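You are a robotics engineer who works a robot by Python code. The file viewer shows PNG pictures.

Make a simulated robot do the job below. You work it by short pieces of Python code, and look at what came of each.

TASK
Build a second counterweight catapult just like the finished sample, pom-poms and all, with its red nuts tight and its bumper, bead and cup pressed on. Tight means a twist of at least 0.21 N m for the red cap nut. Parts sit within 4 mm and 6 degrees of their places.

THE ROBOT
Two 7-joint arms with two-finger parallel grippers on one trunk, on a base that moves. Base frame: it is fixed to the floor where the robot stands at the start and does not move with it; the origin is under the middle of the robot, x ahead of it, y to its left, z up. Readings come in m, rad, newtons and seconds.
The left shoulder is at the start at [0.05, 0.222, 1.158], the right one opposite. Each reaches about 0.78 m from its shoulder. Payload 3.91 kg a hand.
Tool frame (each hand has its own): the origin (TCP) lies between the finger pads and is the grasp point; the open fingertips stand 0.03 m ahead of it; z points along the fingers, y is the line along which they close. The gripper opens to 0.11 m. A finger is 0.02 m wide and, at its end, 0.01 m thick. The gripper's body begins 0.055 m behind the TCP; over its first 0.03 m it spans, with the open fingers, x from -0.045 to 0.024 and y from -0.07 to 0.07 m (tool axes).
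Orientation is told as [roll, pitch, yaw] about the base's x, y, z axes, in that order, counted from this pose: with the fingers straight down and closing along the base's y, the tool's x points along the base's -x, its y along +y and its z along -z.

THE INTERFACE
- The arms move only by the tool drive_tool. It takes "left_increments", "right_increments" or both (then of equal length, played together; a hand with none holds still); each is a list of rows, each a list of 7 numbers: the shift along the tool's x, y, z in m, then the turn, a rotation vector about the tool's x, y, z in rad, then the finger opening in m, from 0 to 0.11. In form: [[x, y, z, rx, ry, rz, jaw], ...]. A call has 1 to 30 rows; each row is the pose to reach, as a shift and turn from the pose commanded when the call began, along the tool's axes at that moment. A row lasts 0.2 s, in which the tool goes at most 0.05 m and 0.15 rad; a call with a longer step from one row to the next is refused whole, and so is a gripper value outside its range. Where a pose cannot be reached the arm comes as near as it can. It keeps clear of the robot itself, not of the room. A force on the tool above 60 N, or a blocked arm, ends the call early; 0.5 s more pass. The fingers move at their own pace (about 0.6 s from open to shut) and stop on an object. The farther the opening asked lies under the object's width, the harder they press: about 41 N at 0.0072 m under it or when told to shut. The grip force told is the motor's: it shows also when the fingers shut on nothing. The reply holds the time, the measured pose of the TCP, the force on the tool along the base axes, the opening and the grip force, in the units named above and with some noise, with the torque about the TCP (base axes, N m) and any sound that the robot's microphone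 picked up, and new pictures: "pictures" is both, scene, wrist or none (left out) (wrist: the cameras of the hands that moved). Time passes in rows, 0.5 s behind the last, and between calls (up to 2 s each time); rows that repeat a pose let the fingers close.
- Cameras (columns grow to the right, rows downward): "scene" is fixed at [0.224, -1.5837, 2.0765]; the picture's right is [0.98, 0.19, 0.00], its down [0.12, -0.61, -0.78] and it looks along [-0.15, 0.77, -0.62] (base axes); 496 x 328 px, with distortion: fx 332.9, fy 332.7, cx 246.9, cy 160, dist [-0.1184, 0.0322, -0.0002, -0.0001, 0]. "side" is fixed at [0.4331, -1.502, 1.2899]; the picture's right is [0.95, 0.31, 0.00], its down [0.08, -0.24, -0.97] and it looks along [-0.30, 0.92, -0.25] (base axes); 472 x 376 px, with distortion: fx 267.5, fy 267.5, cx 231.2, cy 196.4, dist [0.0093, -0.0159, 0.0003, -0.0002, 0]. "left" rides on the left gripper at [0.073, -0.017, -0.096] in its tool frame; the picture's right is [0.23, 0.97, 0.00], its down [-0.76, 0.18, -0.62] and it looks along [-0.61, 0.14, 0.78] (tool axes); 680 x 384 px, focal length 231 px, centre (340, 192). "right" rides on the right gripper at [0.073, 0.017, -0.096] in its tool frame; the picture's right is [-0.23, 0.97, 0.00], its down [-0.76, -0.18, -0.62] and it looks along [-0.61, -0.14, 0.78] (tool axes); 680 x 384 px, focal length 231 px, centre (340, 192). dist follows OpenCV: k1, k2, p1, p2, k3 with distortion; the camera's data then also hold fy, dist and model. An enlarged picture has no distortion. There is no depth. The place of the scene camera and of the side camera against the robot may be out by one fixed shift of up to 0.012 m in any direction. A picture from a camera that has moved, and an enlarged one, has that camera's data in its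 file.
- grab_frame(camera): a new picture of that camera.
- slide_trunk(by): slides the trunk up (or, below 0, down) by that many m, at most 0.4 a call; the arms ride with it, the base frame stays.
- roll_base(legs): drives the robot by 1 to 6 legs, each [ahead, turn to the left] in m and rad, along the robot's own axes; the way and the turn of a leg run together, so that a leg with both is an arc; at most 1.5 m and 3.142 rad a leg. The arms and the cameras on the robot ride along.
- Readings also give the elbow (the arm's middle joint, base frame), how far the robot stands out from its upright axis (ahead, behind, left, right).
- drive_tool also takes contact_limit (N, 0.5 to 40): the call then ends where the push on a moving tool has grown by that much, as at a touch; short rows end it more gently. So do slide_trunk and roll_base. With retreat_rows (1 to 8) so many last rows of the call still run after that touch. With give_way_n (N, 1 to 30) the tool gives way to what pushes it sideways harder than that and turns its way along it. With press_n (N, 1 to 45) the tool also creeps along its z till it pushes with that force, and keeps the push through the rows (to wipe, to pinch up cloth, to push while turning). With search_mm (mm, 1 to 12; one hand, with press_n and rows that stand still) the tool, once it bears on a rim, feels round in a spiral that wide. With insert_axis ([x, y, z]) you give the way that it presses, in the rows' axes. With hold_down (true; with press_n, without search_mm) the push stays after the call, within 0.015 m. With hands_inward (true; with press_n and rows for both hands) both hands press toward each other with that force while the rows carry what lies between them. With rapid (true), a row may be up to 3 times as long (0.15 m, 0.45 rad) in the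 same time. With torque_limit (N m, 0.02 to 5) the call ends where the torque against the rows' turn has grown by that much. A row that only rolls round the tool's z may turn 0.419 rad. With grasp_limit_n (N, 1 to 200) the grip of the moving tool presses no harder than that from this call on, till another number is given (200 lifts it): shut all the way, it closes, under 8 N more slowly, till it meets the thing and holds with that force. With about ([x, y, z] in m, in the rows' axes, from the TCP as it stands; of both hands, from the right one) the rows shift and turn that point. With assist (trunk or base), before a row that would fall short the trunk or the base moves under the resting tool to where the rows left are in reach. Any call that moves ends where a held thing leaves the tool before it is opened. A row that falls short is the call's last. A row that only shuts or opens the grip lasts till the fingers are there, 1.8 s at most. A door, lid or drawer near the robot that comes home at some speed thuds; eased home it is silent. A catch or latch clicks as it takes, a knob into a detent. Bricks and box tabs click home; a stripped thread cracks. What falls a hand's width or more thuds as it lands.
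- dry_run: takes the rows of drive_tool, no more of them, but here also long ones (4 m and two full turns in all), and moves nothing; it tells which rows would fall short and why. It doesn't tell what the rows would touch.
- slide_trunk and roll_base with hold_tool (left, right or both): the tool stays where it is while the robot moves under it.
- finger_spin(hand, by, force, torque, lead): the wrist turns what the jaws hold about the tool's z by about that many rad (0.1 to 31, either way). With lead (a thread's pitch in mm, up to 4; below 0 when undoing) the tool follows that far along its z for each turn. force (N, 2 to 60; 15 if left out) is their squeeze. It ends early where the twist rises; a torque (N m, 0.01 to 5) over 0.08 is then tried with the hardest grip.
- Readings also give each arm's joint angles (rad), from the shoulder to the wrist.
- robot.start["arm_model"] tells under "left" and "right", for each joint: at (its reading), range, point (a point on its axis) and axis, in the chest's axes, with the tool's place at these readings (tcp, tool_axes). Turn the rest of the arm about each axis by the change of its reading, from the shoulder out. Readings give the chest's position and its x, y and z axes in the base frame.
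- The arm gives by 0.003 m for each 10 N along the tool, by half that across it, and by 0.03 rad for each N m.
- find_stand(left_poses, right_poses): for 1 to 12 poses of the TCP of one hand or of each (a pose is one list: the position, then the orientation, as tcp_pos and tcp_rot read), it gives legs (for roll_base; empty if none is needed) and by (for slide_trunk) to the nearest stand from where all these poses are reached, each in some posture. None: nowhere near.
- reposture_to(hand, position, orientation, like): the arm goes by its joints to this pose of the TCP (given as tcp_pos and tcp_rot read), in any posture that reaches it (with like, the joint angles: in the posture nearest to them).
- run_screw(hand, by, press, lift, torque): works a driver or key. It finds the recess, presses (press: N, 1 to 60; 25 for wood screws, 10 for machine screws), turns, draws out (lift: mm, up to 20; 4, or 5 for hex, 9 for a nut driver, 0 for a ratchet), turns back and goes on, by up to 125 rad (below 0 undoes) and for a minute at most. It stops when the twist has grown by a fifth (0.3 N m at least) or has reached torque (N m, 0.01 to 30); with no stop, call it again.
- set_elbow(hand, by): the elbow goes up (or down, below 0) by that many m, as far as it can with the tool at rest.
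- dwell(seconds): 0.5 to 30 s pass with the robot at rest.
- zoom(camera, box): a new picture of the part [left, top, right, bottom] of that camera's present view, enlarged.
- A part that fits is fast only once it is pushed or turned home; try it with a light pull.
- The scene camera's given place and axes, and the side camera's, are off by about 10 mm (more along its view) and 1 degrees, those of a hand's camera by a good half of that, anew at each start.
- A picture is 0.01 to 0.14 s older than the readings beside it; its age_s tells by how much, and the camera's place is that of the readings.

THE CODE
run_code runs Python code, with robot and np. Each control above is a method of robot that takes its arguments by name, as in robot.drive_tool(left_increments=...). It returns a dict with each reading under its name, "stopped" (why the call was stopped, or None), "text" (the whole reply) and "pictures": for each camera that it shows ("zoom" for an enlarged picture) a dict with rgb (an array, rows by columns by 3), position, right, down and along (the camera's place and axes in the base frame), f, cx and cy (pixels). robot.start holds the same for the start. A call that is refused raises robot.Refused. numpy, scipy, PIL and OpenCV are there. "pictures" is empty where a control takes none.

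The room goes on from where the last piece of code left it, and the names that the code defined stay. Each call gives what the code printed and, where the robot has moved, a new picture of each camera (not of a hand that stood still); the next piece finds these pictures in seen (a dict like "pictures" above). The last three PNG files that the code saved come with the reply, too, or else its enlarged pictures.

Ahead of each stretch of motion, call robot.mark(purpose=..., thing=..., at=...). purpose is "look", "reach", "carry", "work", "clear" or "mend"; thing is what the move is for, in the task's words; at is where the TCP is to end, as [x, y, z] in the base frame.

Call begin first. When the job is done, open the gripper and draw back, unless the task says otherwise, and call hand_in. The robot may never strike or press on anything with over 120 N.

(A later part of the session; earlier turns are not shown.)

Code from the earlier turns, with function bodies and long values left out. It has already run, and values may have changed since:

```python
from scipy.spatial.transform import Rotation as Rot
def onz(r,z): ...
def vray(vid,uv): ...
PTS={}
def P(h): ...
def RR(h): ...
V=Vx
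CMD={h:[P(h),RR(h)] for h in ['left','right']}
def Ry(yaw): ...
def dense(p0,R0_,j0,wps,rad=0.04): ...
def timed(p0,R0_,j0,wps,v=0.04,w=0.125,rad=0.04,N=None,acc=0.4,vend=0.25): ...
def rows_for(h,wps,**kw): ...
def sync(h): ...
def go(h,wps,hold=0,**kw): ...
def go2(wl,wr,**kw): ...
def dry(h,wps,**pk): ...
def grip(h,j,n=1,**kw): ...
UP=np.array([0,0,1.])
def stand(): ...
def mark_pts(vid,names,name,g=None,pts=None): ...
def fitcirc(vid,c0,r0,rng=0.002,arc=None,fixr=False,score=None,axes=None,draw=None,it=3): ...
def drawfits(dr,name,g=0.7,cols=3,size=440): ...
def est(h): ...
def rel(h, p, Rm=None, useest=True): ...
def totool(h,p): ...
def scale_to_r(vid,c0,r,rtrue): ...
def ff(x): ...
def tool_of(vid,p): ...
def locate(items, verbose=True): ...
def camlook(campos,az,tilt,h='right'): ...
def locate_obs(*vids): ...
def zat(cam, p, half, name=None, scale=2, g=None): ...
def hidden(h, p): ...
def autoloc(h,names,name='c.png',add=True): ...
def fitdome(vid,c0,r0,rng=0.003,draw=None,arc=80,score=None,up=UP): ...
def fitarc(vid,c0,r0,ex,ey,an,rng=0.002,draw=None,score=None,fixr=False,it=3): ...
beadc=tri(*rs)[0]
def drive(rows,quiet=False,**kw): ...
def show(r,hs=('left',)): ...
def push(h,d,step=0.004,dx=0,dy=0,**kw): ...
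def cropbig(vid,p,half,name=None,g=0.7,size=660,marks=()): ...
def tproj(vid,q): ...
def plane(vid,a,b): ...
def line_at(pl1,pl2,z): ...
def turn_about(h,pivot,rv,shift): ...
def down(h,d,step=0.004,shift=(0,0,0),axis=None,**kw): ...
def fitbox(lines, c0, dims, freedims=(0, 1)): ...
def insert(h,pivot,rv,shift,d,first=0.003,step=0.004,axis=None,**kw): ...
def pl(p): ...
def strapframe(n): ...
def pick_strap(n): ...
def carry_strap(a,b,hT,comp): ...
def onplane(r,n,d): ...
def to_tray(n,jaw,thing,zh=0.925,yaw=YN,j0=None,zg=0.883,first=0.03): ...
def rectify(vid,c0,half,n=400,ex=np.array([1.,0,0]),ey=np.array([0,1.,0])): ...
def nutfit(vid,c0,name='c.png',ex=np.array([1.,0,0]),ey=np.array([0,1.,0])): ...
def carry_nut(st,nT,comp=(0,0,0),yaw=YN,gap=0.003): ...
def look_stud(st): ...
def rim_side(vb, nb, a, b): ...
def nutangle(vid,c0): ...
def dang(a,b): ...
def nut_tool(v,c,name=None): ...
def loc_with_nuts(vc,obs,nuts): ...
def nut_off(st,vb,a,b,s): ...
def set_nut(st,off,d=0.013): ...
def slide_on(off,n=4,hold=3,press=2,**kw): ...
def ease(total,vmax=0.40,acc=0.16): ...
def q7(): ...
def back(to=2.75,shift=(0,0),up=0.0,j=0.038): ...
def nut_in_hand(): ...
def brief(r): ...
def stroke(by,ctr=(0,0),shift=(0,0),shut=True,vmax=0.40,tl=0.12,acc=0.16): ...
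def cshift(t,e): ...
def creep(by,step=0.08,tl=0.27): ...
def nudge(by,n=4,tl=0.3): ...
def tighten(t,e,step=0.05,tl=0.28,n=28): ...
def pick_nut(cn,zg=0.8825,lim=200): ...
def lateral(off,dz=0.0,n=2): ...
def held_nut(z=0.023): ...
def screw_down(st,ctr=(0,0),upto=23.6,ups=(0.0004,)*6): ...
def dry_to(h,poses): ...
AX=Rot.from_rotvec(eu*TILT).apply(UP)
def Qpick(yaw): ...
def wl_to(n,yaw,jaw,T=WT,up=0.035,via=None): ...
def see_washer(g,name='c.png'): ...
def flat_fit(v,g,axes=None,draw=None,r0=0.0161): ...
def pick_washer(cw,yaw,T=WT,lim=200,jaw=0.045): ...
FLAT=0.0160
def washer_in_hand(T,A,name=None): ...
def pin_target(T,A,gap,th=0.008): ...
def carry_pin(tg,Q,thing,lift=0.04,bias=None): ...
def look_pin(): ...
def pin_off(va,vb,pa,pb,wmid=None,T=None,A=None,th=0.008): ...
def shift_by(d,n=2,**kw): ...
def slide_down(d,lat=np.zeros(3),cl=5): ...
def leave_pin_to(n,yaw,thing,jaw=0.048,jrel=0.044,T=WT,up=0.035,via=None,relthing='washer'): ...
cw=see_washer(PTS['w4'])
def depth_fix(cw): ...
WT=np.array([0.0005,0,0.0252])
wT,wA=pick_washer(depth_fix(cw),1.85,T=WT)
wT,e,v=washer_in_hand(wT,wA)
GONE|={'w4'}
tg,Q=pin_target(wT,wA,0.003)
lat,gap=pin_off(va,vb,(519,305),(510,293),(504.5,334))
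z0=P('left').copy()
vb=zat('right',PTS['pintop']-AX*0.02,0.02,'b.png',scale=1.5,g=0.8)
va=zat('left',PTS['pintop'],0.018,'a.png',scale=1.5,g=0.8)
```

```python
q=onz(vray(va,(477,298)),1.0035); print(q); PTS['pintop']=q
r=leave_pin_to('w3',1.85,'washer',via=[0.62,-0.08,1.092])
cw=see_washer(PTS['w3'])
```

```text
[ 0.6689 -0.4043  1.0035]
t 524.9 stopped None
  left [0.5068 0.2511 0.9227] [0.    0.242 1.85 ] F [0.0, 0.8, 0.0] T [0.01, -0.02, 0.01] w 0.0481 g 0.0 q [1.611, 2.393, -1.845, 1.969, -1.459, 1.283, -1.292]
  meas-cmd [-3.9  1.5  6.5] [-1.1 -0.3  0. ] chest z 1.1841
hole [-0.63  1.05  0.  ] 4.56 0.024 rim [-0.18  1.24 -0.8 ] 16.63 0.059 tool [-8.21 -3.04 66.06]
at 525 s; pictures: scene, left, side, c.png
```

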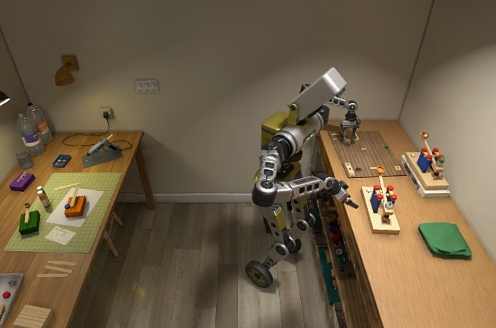

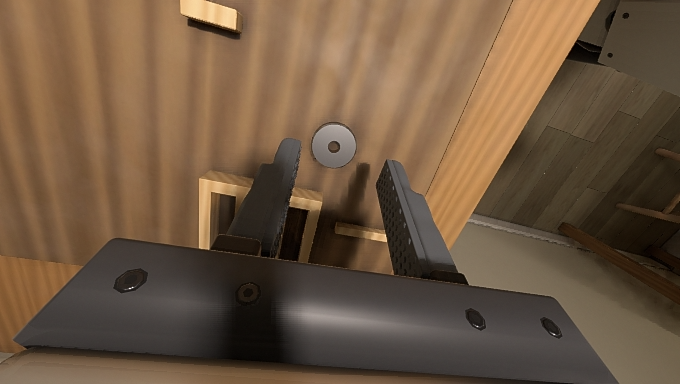

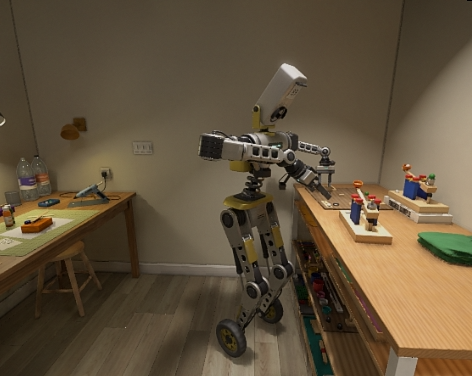

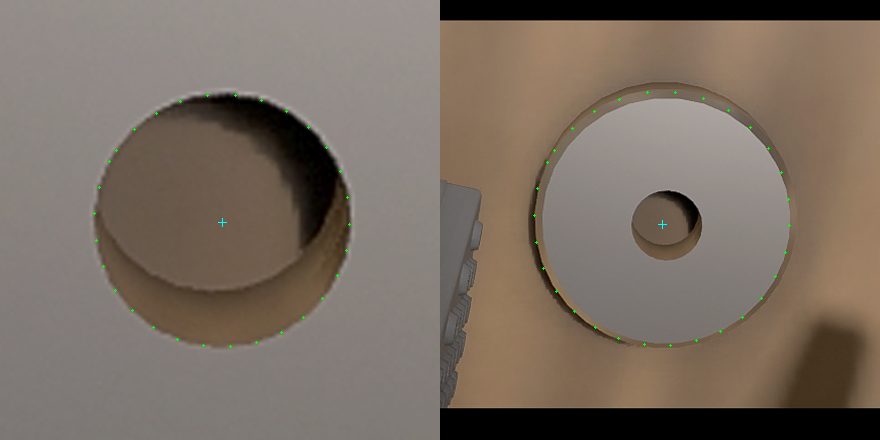

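```python
wT,wA=pick_washer(depth_fix(cw),1.85,T=np.array([0.0005,0,0.0255])); wT2,e,v=washer_in_hand(wT,wA)
if e<0.06: wT=wT2
assert wT[2]<0.0272
GONE|={'w3'}
def carry_pin(tg,Q,thing,lift=0.04,bias=None,mids=None):
    p0=CMD['left'][0]; tg=tg-(np.zeros(3) if bias is None else np.array(bias))
    mids=[([0.5*(p0[0]+0.70)+0.01,min(-0.09,p0[1]-0.06),1.09],Q)] if mids is None else mids
    wl=([(p0+UP*lift,None)] if lift else [])+mids+[([tg[0]+0.003,tg[1]+0.025,1.085],Q),(tg+AX*0.015,None),(tg,None)]
    rows=rows_for('left',wl,rad=0.03,v=0.045,vend=0.1); d=robot.dry_run(left_increments=rows)['text']; assert 'every row' in d,d
    robot.mark(purpose='carry',thing=thing,at=(tg-AX*0.03).tolist())
    return go('left',wl,rad=0.03,v=0.045,hold=1,vend=0.1,pictures='none')
tg,Q=pin_target(wT,wA,0.003)
r=carry_pin(tg,Q,'washer',lift=0.06,bias=(0.0,0.0008,0.0025),mids=[([0.645,-0.08,1.088],Q)])
va,vb=look_pin()
```

```text
depth fix [ 0.05 -0.06  0.27] 16.03 0.027
t 526.3 stopped None
  left [0.5111 0.2484 0.8808] [0.002 0.239 1.853] F [-0.7, -0.7, 0.9] T [-0.01, -0.02, 0.0] w 0.0451 g 0.1 q [1.656, 2.347, -1.997, 1.916, -1.515, 1.178, -1.3]
  meas-cmd [-2.9 -0.8  5.8] [0.1 2.1 2.5] chest z 1.1838
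t 526.8 stopped None
  left [0.5112 0.2483 0.8808] [0.    0.239 1.853] F [0.7, 0.9, 0.0] T [0.0, -0.01, -0.02] w 0.0327 g 40.3 q [1.656, 2.347, -1.997, 1.918, -1.515, 1.176, -1.299]
  meas-cmd [-2.8 -0.9  5.8] [0.7 0.2 3. ] chest z 1.1838
hole [-0.52  1.71  0.  ] 4.57 0.02 rim [-0.4   1.75 -0.8 ] 16.9 0.175 tool [-1.15  0.02 24.73]
flat [-0.0057  0.0191  0.    ] (np.float64(0.016075067162803526), 0.04998112105898678)
washer in hand [-0.78 -0.08 24.09] 16.09 0.053
t 531.6 stopped None
  left [ 0.6704 -0.4097  1.041 ] [0.    0.001 1.708] F [-0.5, -0.5, -0.1] T [0.02, -0.01, 0.0] w 0.0327 g 41.1 q [1.637, 0.005, -1.506, 0.777, -1.569, 1.665, -0.195]
  meas-cmd [ 1.1 -1.2  5.2] [-1.  -0.1  0.9] chest z 1.183
pin pred [509. 286.] [513. 285.]
at 532 s; pictures: scene, left, side, c.png, a.png, b.png
```

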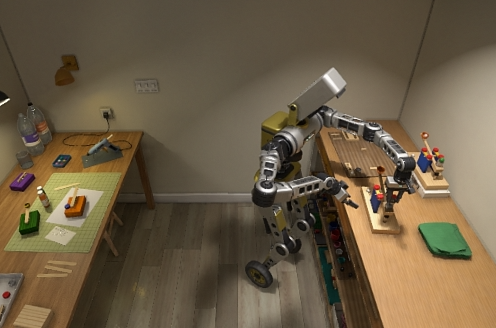

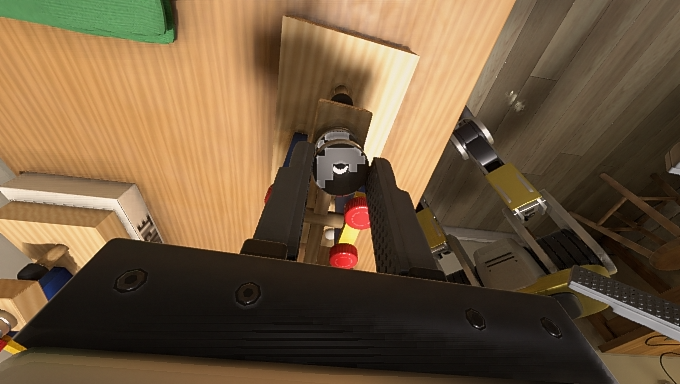

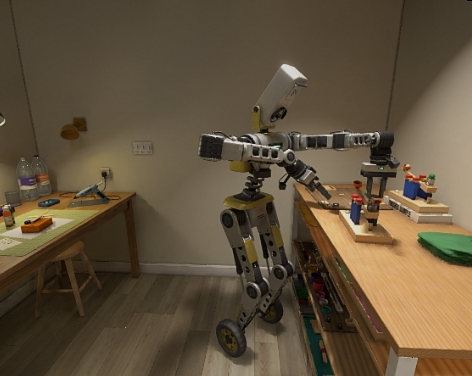

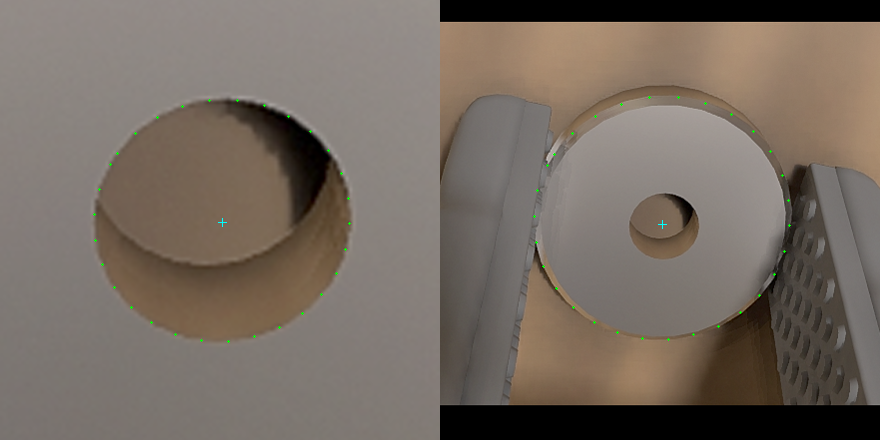

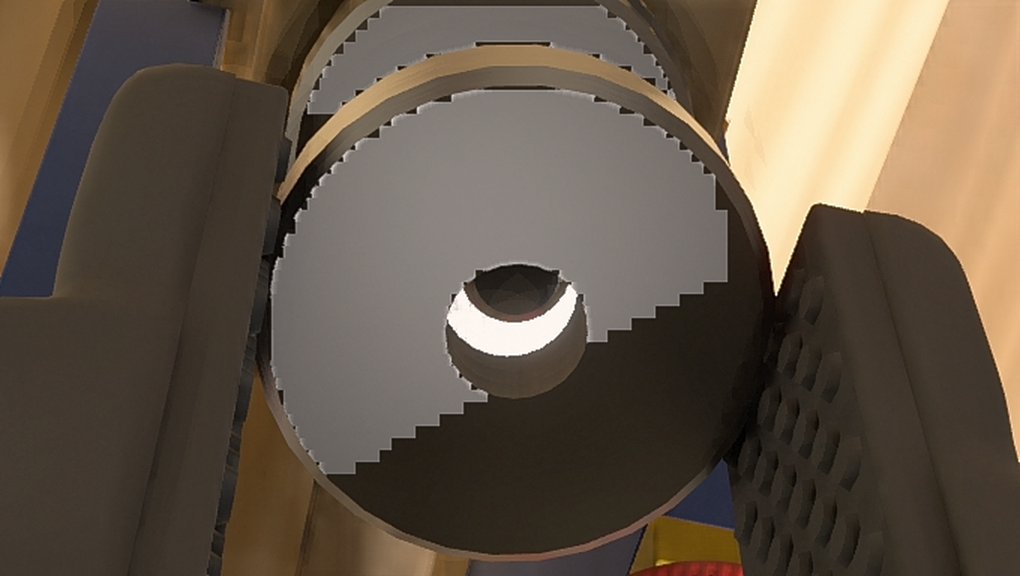

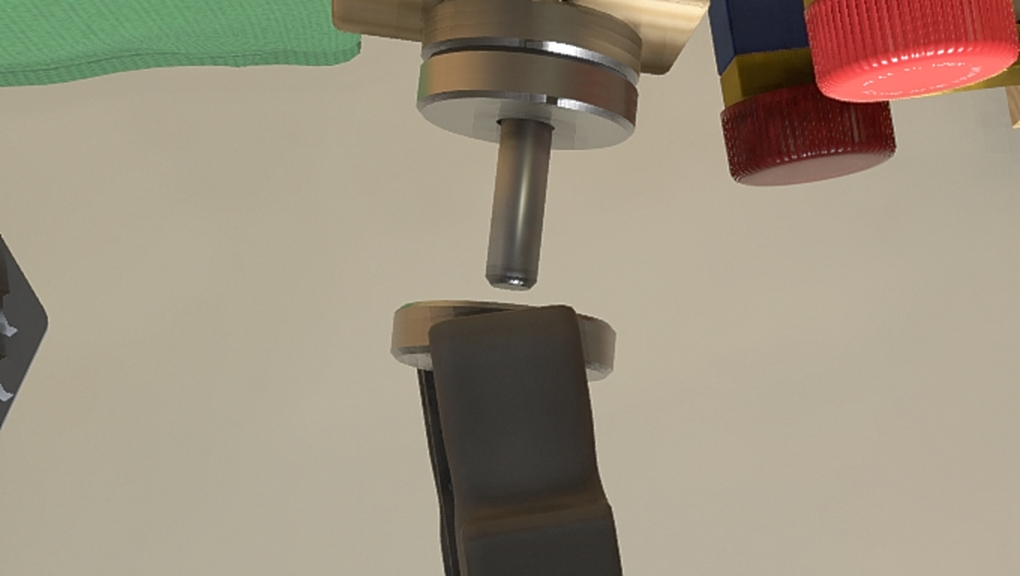

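```python
lat,gap=pin_off(va,vb,(516,272),(511,284),(503,341))
assert np.linalg.norm(lat)<0.0016
z0=P('left').copy(); r=slide_down(0.034,lat*0.5,cl=4); print('went',(z0-P('left'))@AX)
vb=zat('right',PTS['pintop']-AX*0.02,0.02,'b.png',scale=1.5,g=0.8); va=zat('left',PTS['pintop'],0.018,'a.png',scale=1.5,g=0.8)
```

```text
pin [ 0.6688 -0.405   1.0032] [0.0004, 0.0004]
left: gap 6.42 eu 1.06 ea -0.45
right: n [ 0.2  -0.95 -0.24] off 0.41 left says 0.52 gap 4.81
lat [ 1.09 -0.23 -0.09]
t 534.4 stopped stopped in row 11 (left hand): the force on the tool changed by as much as was asked; the commanded pose now lies on the row's line, as far along as the tool got
  left [ 0.6686 -0.4019  1.011 ] [0.    0.001 1.708] F [-0.5, -0.3, 0.4] T [-0.04, 0.01, 0.03] w 0.0327 g 40.9 q [1.587, 0.054, -1.525, 0.864, -1.588, 1.616, -0.159]
  meas-cmd [ 0.8 -0.9  5.3] [-1.  -0.1  0.9] chest z 1.1829
went 0.031035672741128267
at 534 s; pictures: scene, left, side, b.png, a.png
```

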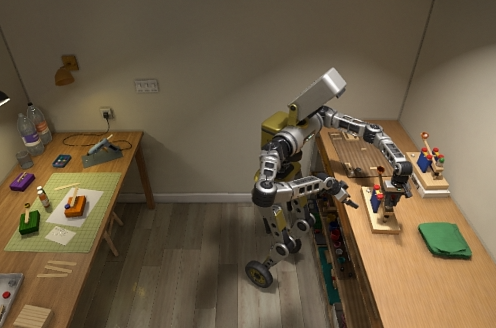

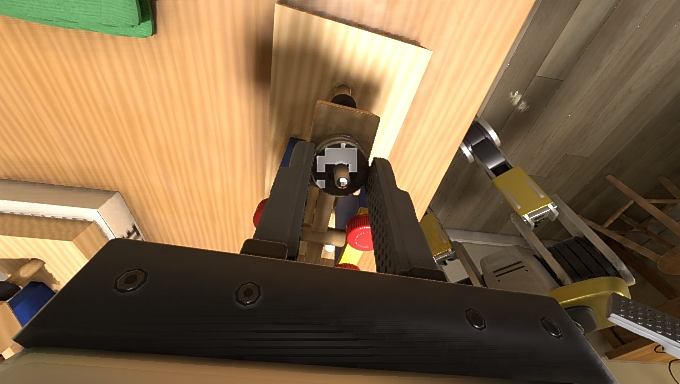

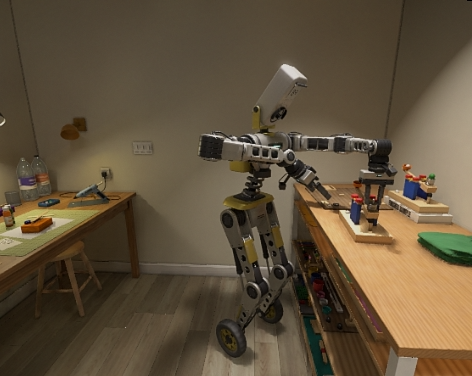

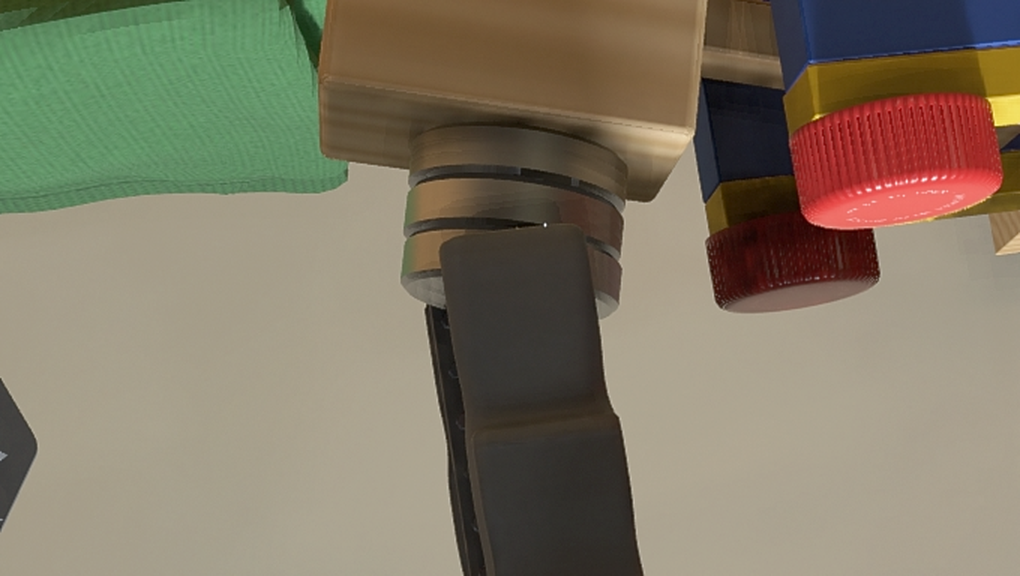

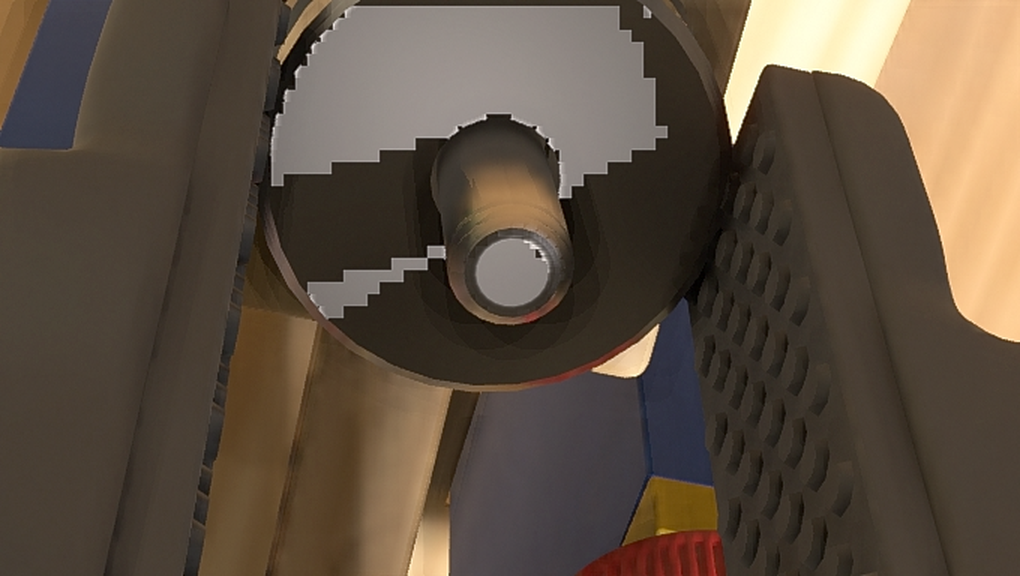

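```python
q=onz(vray(va,(512,272)),1.0035); print(q); PTS['pintop']=0.5*(q+np.array([0.6688,-0.405,1.0035]))
CMD['left'][0]=CMD['left'][0]+np.array([0.0005,0,0.004])
r=leave_pin_to('w1',0.8,'washer',via=[0.625,-0.09,1.092])
cw=see_washer(PTS['w1'])
```

```text
[ 0.6692 -0.4054  1.0035]
t 538.8 stopped None
  left [0.5695 0.0027 0.9174] [-0.002  0.243  0.802] F [0.8, 1.0, 0.0] T [-0.04, -0.02, -0.03] w 0.0485 g 0.1 q [1.136, 1.592, -1.442, 2.15, -1.489, 1.251, -1.368]
  meas-cmd [-2.9 -0.3  1.2] [-2.9  0.1  2.5] chest z 1.183
hole [-0.31  0.    0.  ] 4.55 0.017 rim [-0.74 -0.14 -0.8 ] 16.61 0.078 tool [-10.25  -1.47  60.18]
at 539 s; pictures: scene, left, side, c.png
```

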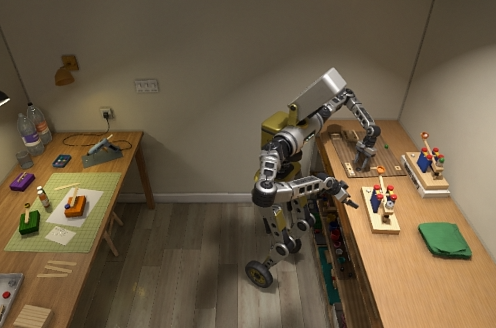

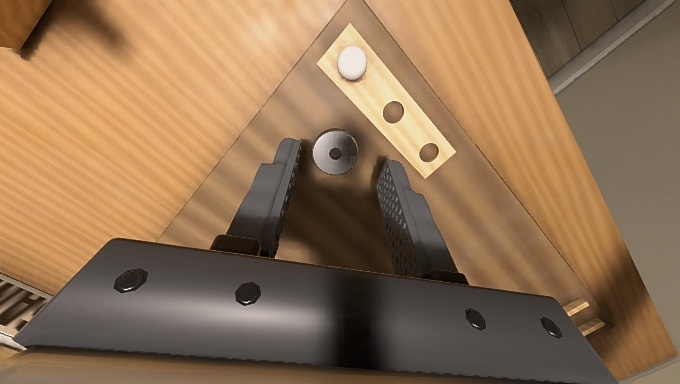

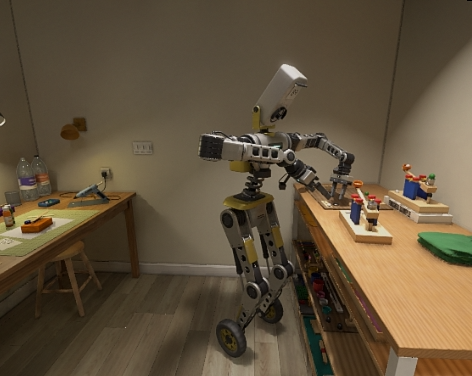

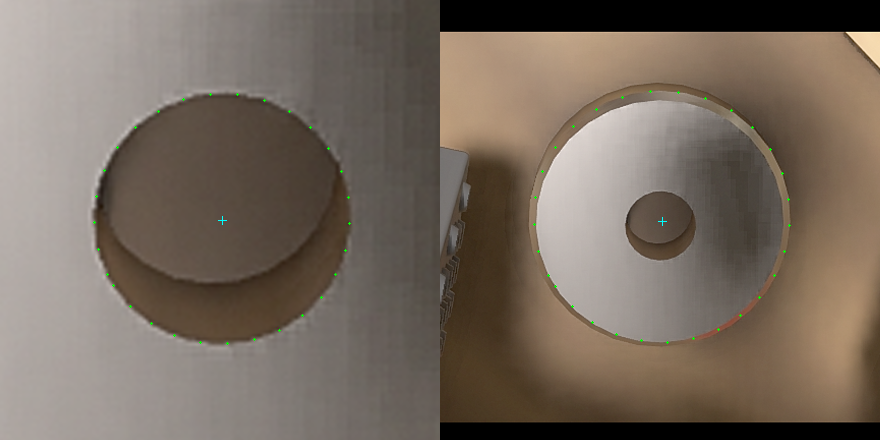

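```python
wT,wA=pick_washer(depth_fix(cw),0.8,T=np.array([0.0005,0,0.0255])); wT2,e,v=washer_in_hand(wT,wA)
if e<0.06: wT=wT2
assert wT[2]<0.0272
GONE|={'w1'}
tg,Q=pin_target(wT,wA,0.003)
r=carry_pin(tg,Q,'washer',lift=0.07,bias=(0.0005,-0.0003,0.0005),mids=[([0.625,-0.075,1.09],Rot.from_rotvec([0,0,-0.4]).as_matrix()@Q)])
va,vb=look_pin()
```

```text
depth fix [ 0.07  0.08 -0.34] 15.97 0.033
t 540.1 stopped None
  left [0.574  0.0031 0.88  ] [0.    0.243 0.802] F [0.2, 0.2, -0.3] T [-0.01, 0.01, 0.02] w 0.0454 g 0.0 q [1.068, 1.541, -1.491, 2.087, -1.548, 1.157, -1.386]
  meas-cmd [-1.  -0.3  0.3] [-4.4  1.6  4.5] chest z 1.183
t 540.9 stopped None
  left [0.5737 0.0029 0.88  ] [0.006 0.239 0.804] F [0.0, 1.1, 0.0] T [-0.01, -0.03, -0.01] w 0.0318 g 41.2 q [1.068, 1.539, -1.489, 2.089, -1.552, 1.164, -1.379]
  meas-cmd [-1.3 -0.5  0.3] [2.5 3.  5.1] chest z 1.183
hole [-0.4  -0.64  0.  ] 4.53 0.022 rim [ 0.06 -0.6  -0.8 ] 16.39 0.099 tool [ 1.49 -0.15 24.55]
flat [0.0615 0.0179 0.    ] (np.float64(0.015905044259223476), 0.07852718028172218)
washer in hand [ 1.02 -0.05 25.25] 15.9 0.056
t 544.7 stopped None
  left [ 0.6686 -0.4076  1.0389] [-0.004 -0.003  1.712] F [0.7, -0.3, -1.3] T [-0.02, 0.01, 0.04] w 0.0318 g 41.0 q [1.621, 0.014, -1.484, 0.799, -1.6, 1.67, -0.18]
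  meas-cmd [-0.  -1.1 -0. ] [ 3.5 -3.5  4.9] chest z 1.1848
pin pred [511. 285.] [507. 285.]
at 545 s; pictures: scene, left, side, c.png, a.png, b.png
```

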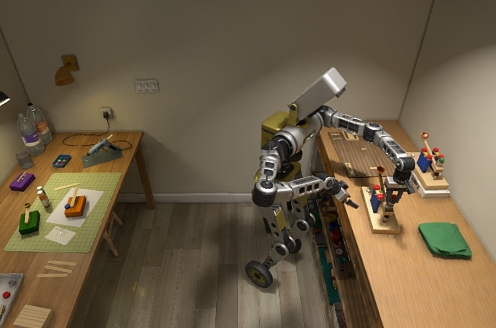

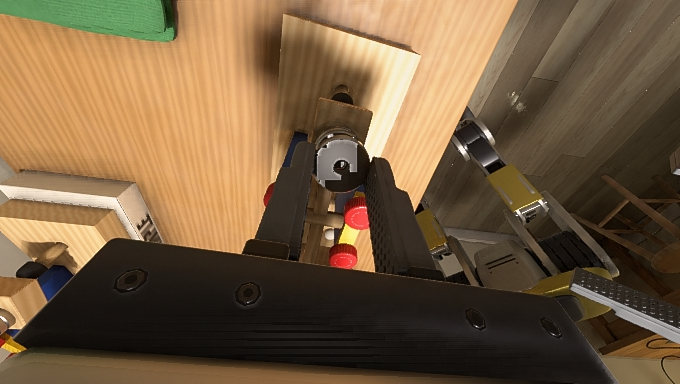

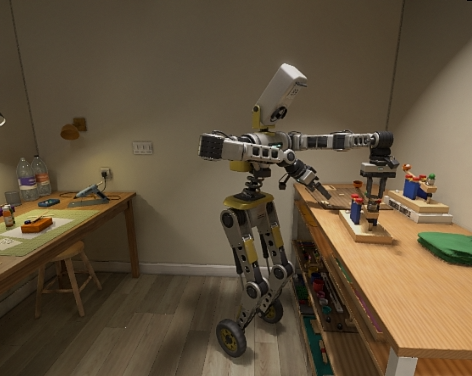

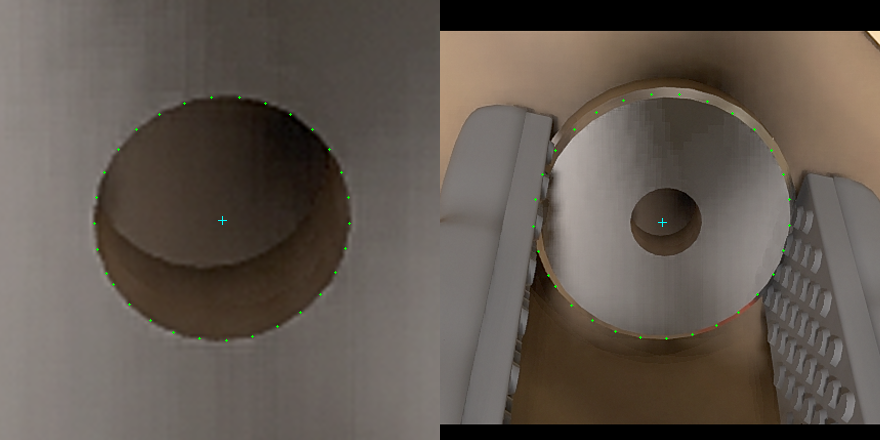

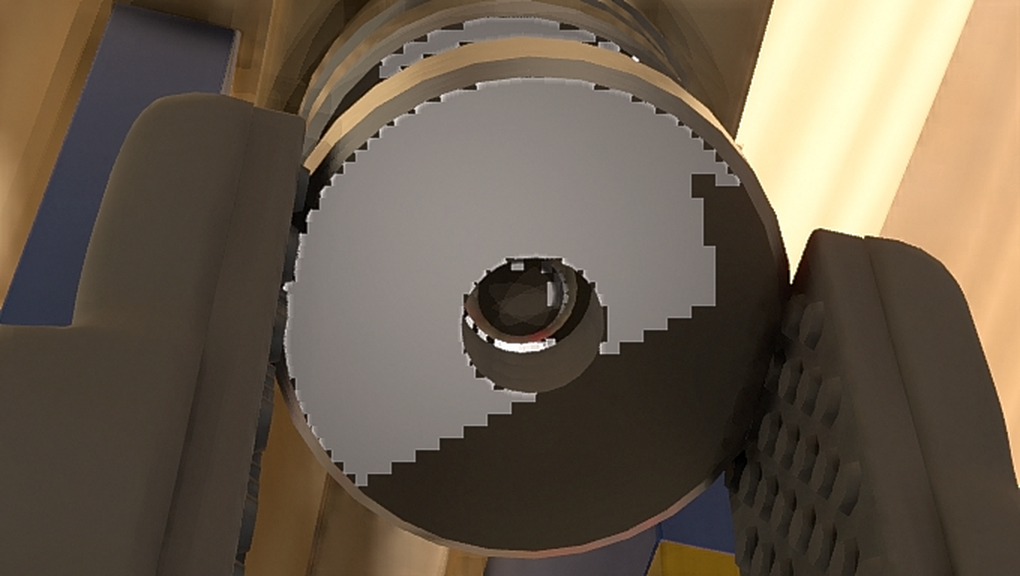

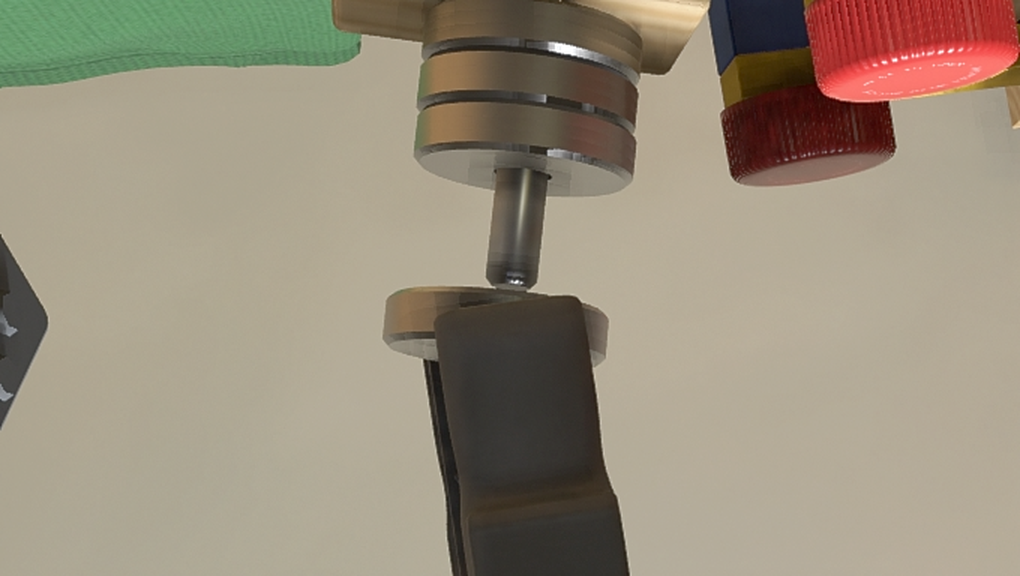

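```python
lat,gap=pin_off(va,vb,(523,292),(511.5,284),(496,328))
assert np.linalg.norm(lat)<0.0022
z0=P('left').copy(); r=slide_down(0.024,lat*0.65,cl=4); print('went',(z0-P('left'))@AX)
vb=zat('right',PTS['pintop']-AX*0.02,0.02,'b.png',scale=1.5,g=0.8); va=zat('left',PTS['pintop'],0.018,'a.png',scale=1.5,g=0.8)
```

```text
pin [ 0.668  -0.4048  1.0034] [0.0001, 0.0001]
left: gap 2.83 eu 0.43 ea -1.15
right: n [ 0.19 -0.95 -0.24] off 1.72 left says 1.18 gap 2.96
lat [ 0.64 -1.36 -0.35]
t 547.0 stopped stopped in row 8 (left hand): the force on the tool changed by as much as was asked; the commanded pose now lies on the row's line, as far along as the tool got
  left [ 0.6655 -0.4026  1.0199] [-0.004 -0.003  1.712] F [-0.1, 0.1, 0.0] T [0.03, 0.04, -0.04] w 0.0318 g 41.0 q [1.587, 0.051, -1.496, 0.867, -1.613, 1.639, -0.15]
  meas-cmd [-2.1 -1.7 -0.1] [ 3.5 -3.5  4.9] chest z 1.1848
went 0.019733627493296216
at 547 s; pictures: scene, left, side, b.png, a.png
```

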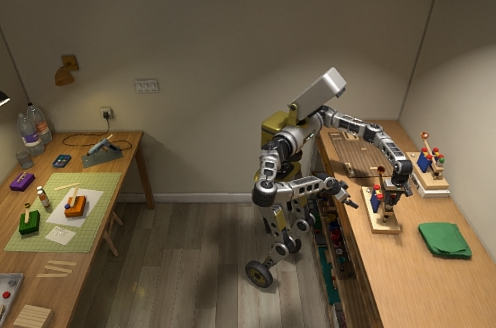

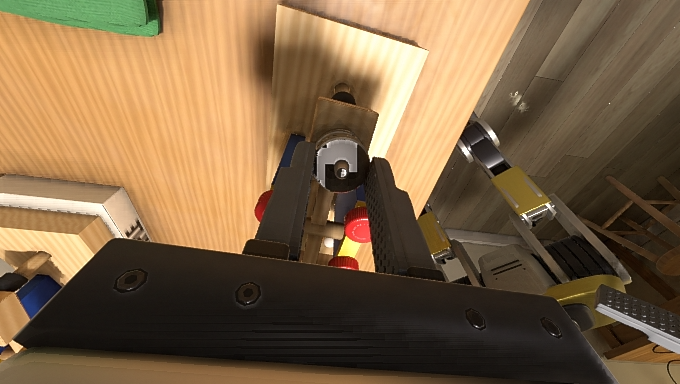

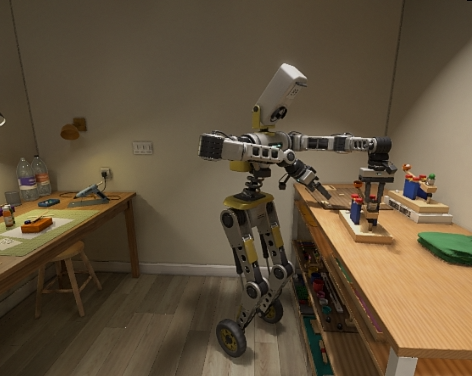

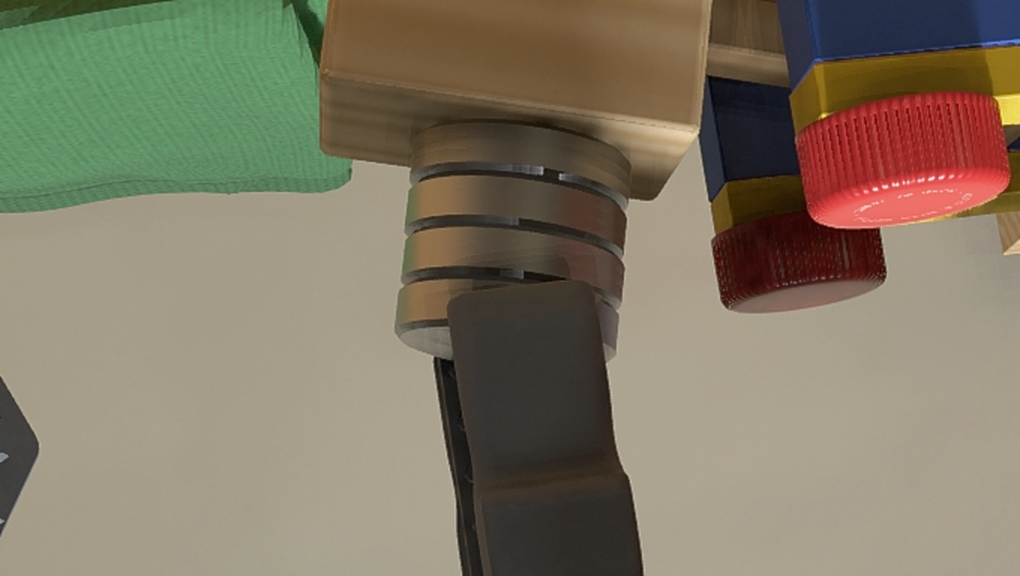

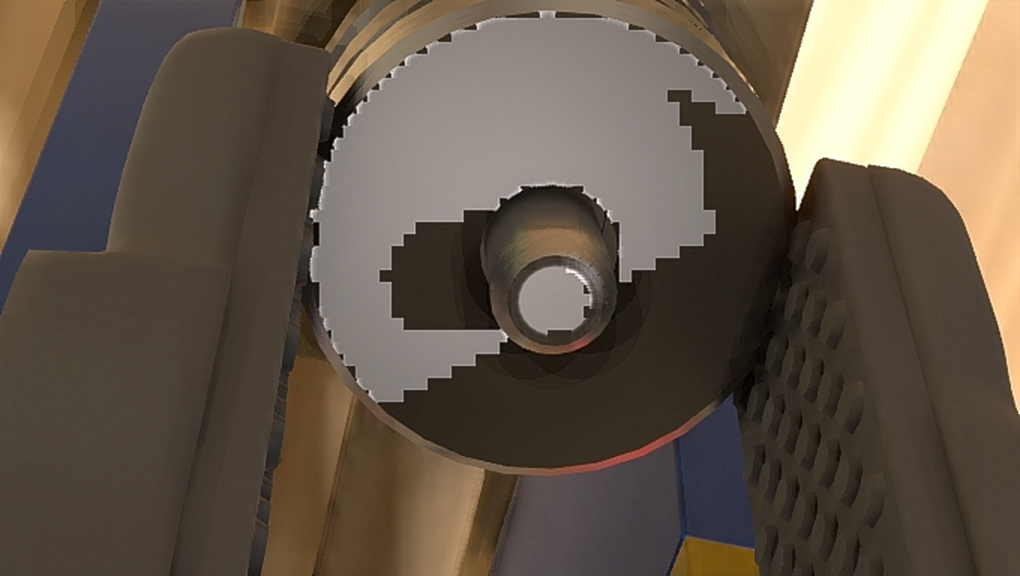

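```python
q=onz(vray(va,(555,301)),1.0035); print(q); PTS['pintop']=q
PTS['beadc']=np.array(beadc); print(beadc); BT=np.array([0.0006,0,0.025])
r=leave_pin_to('beadc',2.0,'green bead',jaw=0.038,T=BT,up=0.04)
v=zat('left',PTS['beadc'],0.022,'a.png',scale=1.5,g=0.8); dr=[]
c0,rr,e=fitdome(v,PTS['beadc'],0.0117,draw=dr); print('dome',((c0-PTS['beadc'])*1e3).round(2),rr,e,totool('left',c0))
c1,r1,e1=fitcirc(v,[*c0[:2],0.8487],0.0117,arc=(100,260),draw=dr); print('rim',((c1-PTS['beadc'])*1e3).round(2),r1,e1)
drawfits(dr,'c.png')
```

```text
[ 0.6661 -0.4055  1.0035]
[0.7627 0.2736 0.8582]
t 551.9 stopped None
  left [0.7589 0.2801 0.9222] [-0.002  0.241  2.004] F [-0.5, -0.3, 0.9] T [0.05, 0.01, 0.0] w 0.0379 g 0.1 q [1.14, 1.496, -1.415, 0.871, -1.173, 1.286, -1.382]
  meas-cmd [-1.   0.6 -0.1] [ 0.7 -1.8  4.5] chest z 1.1848
dome [-0.16  0.04  0.04] 0.012002044926796861 0.023669214454787042 [-0.0081 -0.0004  0.0639]
rim [-0.01 -0.08 -9.5 ] 0.011956273313418512 0.03160160569522577
at 552 s; pictures: scene, left, side, a.png, c.png
```

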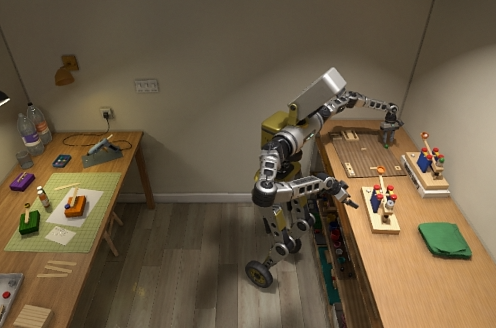

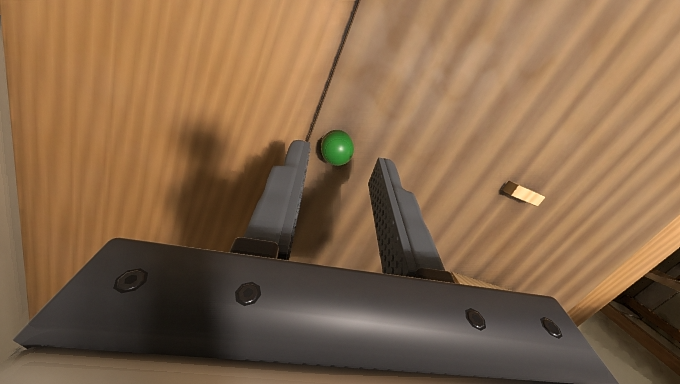

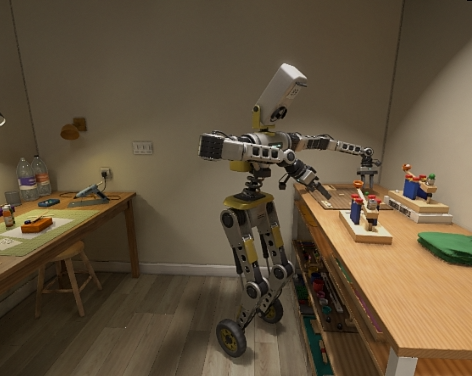

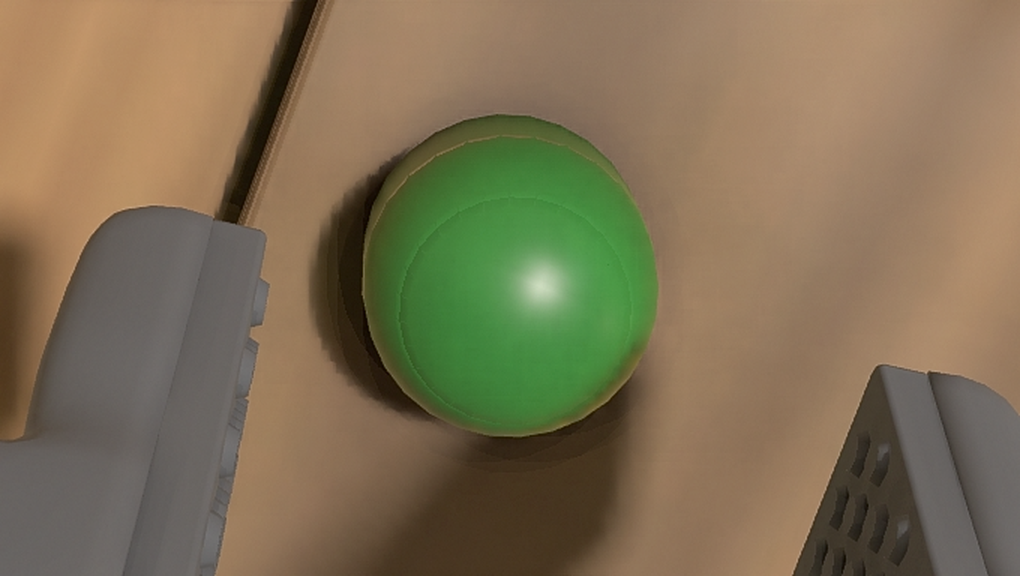

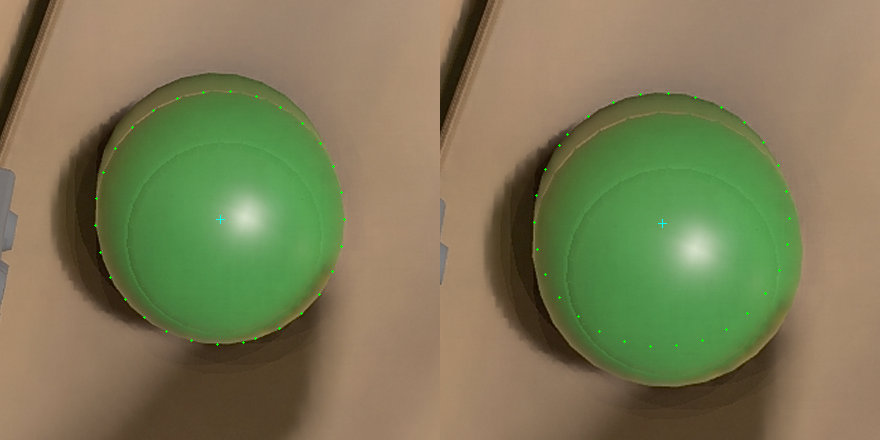

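```python
BT=np.array([0.0007,0,0.0243]); Q=Qpick(2.0); cb=0.5*(c0+np.array([*c1[:2],c0[2]])); p,Qc=rel('left',cb-Q@BT,Q)
r=go('left',[(p+UP*0.02,Qc,0.035),(p,Qc,0.035)],v=0.015,pictures='none')
r=grip('left',0.0,grasp_limit_n=200,pictures='none')
if r['left_gripper_width']>0.026: r=grip('left',0.0,pictures='none')
pe,Re=est('left'); g=pe+Re@BT; g[2]=0.8582
v=zat('left',g,0.02,'a.png',scale=1.5,g=0.8); dr=[]
c0,rr,e=fitdome(v,g,0.012,rng=0.002,draw=dr,arc=65); print('dome',rr,e,totool('left',c0)*1e3)
c1,r1,e1=fitcirc(v,[*c0[:2],0.8487],0.012,arc=(115,245),rng=0.0012,draw=dr,fixr=True); print('rim',((c1-c0)*1e3).round(2),r1,e1,totool('left',c1)*1e3)
drawfits(dr,'c.png'); bA=Re.T@UP; print(bA)
```

```text
t 553.3 stopped None
  left [0.7582 0.2796 0.8823] [-0.002  0.238  2.002] F [-0.2, 0.2, -0.2] T [-0.07, -0.02, 0.04] w 0.035 g 0.1 q [1.042, 1.442, -1.45, 0.812, -1.08, 1.19, -1.438]
  meas-cmd [-2.7  0.7  0.5] [ 4.1 -2.4  6.9] chest z 1.1848
t 553.9 stopped None
  left [0.7582 0.2796 0.8823] [-0.002  0.238  1.995] F [-0.6, 0.4, 0.8] T [-0.01, 0.02, 0.02] w 0.0229 g 41.2 q [1.042, 1.438, -1.449, 0.806, -1.08, 1.194, -1.449]
  meas-cmd [-2.7  0.7  0.5] [ 4.1 -2.4 -0.1] chest z 1.1848
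dome 0.012501429806860516 0.03104462798722129 [ 0.6857  0.0771 25.0057]
rim [-0.06  0.09 -9.46] 0.012 0.028015939749294786 [-1.6485  0.1152 34.1745]
[ 0.2358 -0.0019 -0.9718]
at 554 s; pictures: scene, left, side, a.png, c.png
```

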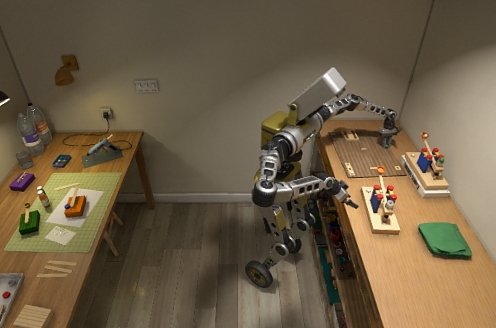

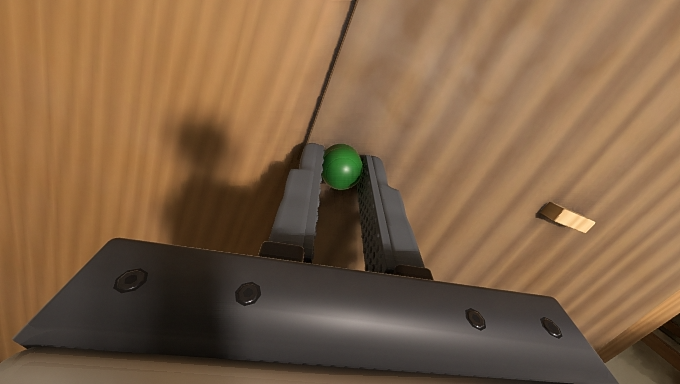

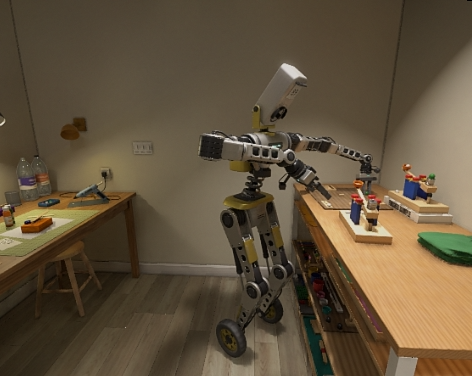

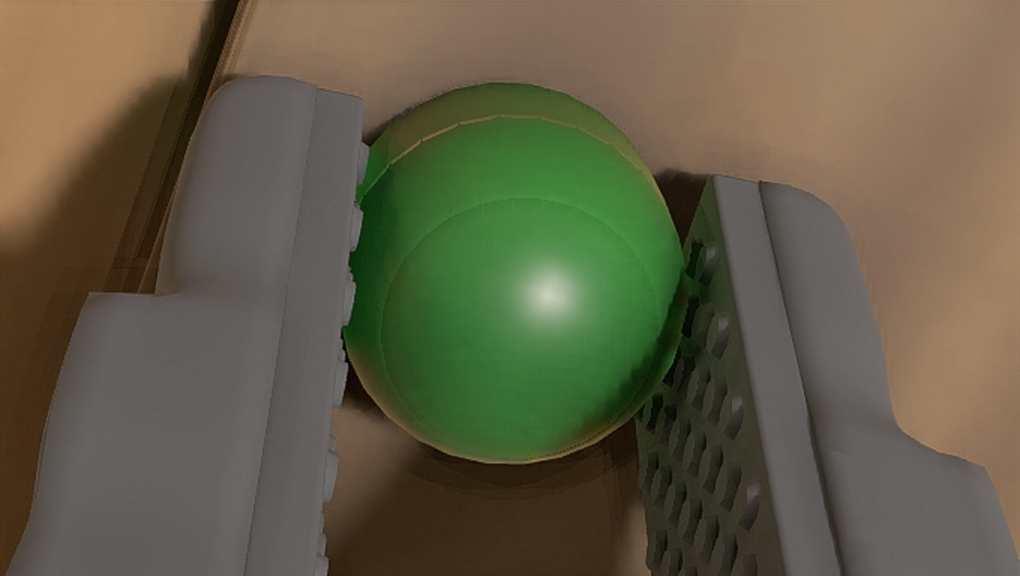

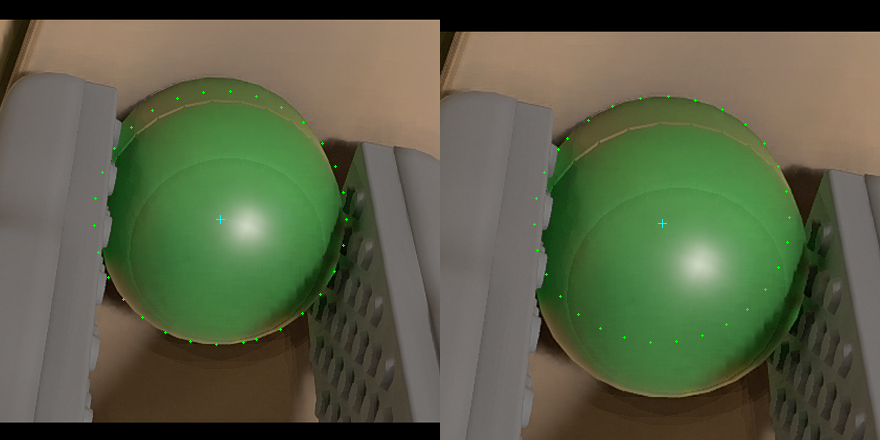

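```python
bB=np.array([-0.00165,0.0001,0.0342])
PTS['pintop']=np.array([0.6664,-0.4053,1.0035])
tg,Q=pin_target(bB,bA,0.003,th=0)
r=carry_pin(tg,Q,'green bead',lift=0.06,bias=(-0.0003,-0.0005,0.0003))
va,vb=look_pin()
```

```text
t 558.6 stopped None
  left [ 0.6679 -0.4089  1.0398] [0.003 0.001 1.713] F [-0.2, -0.1, 0.1] T [0.02, 0.02, 0.01] w 0.0229 g 41.2 q [1.625, 0.01, -1.477, 0.792, -1.597, 1.676, -0.183]
  meas-cmd [ 0.8 -1.8 -0.5] [-1.4  2.8  5.9] chest z 1.1825
pin pred [513. 292.] [510. 292.]
at 559 s; pictures: scene, left, side, a.png, b.png
```

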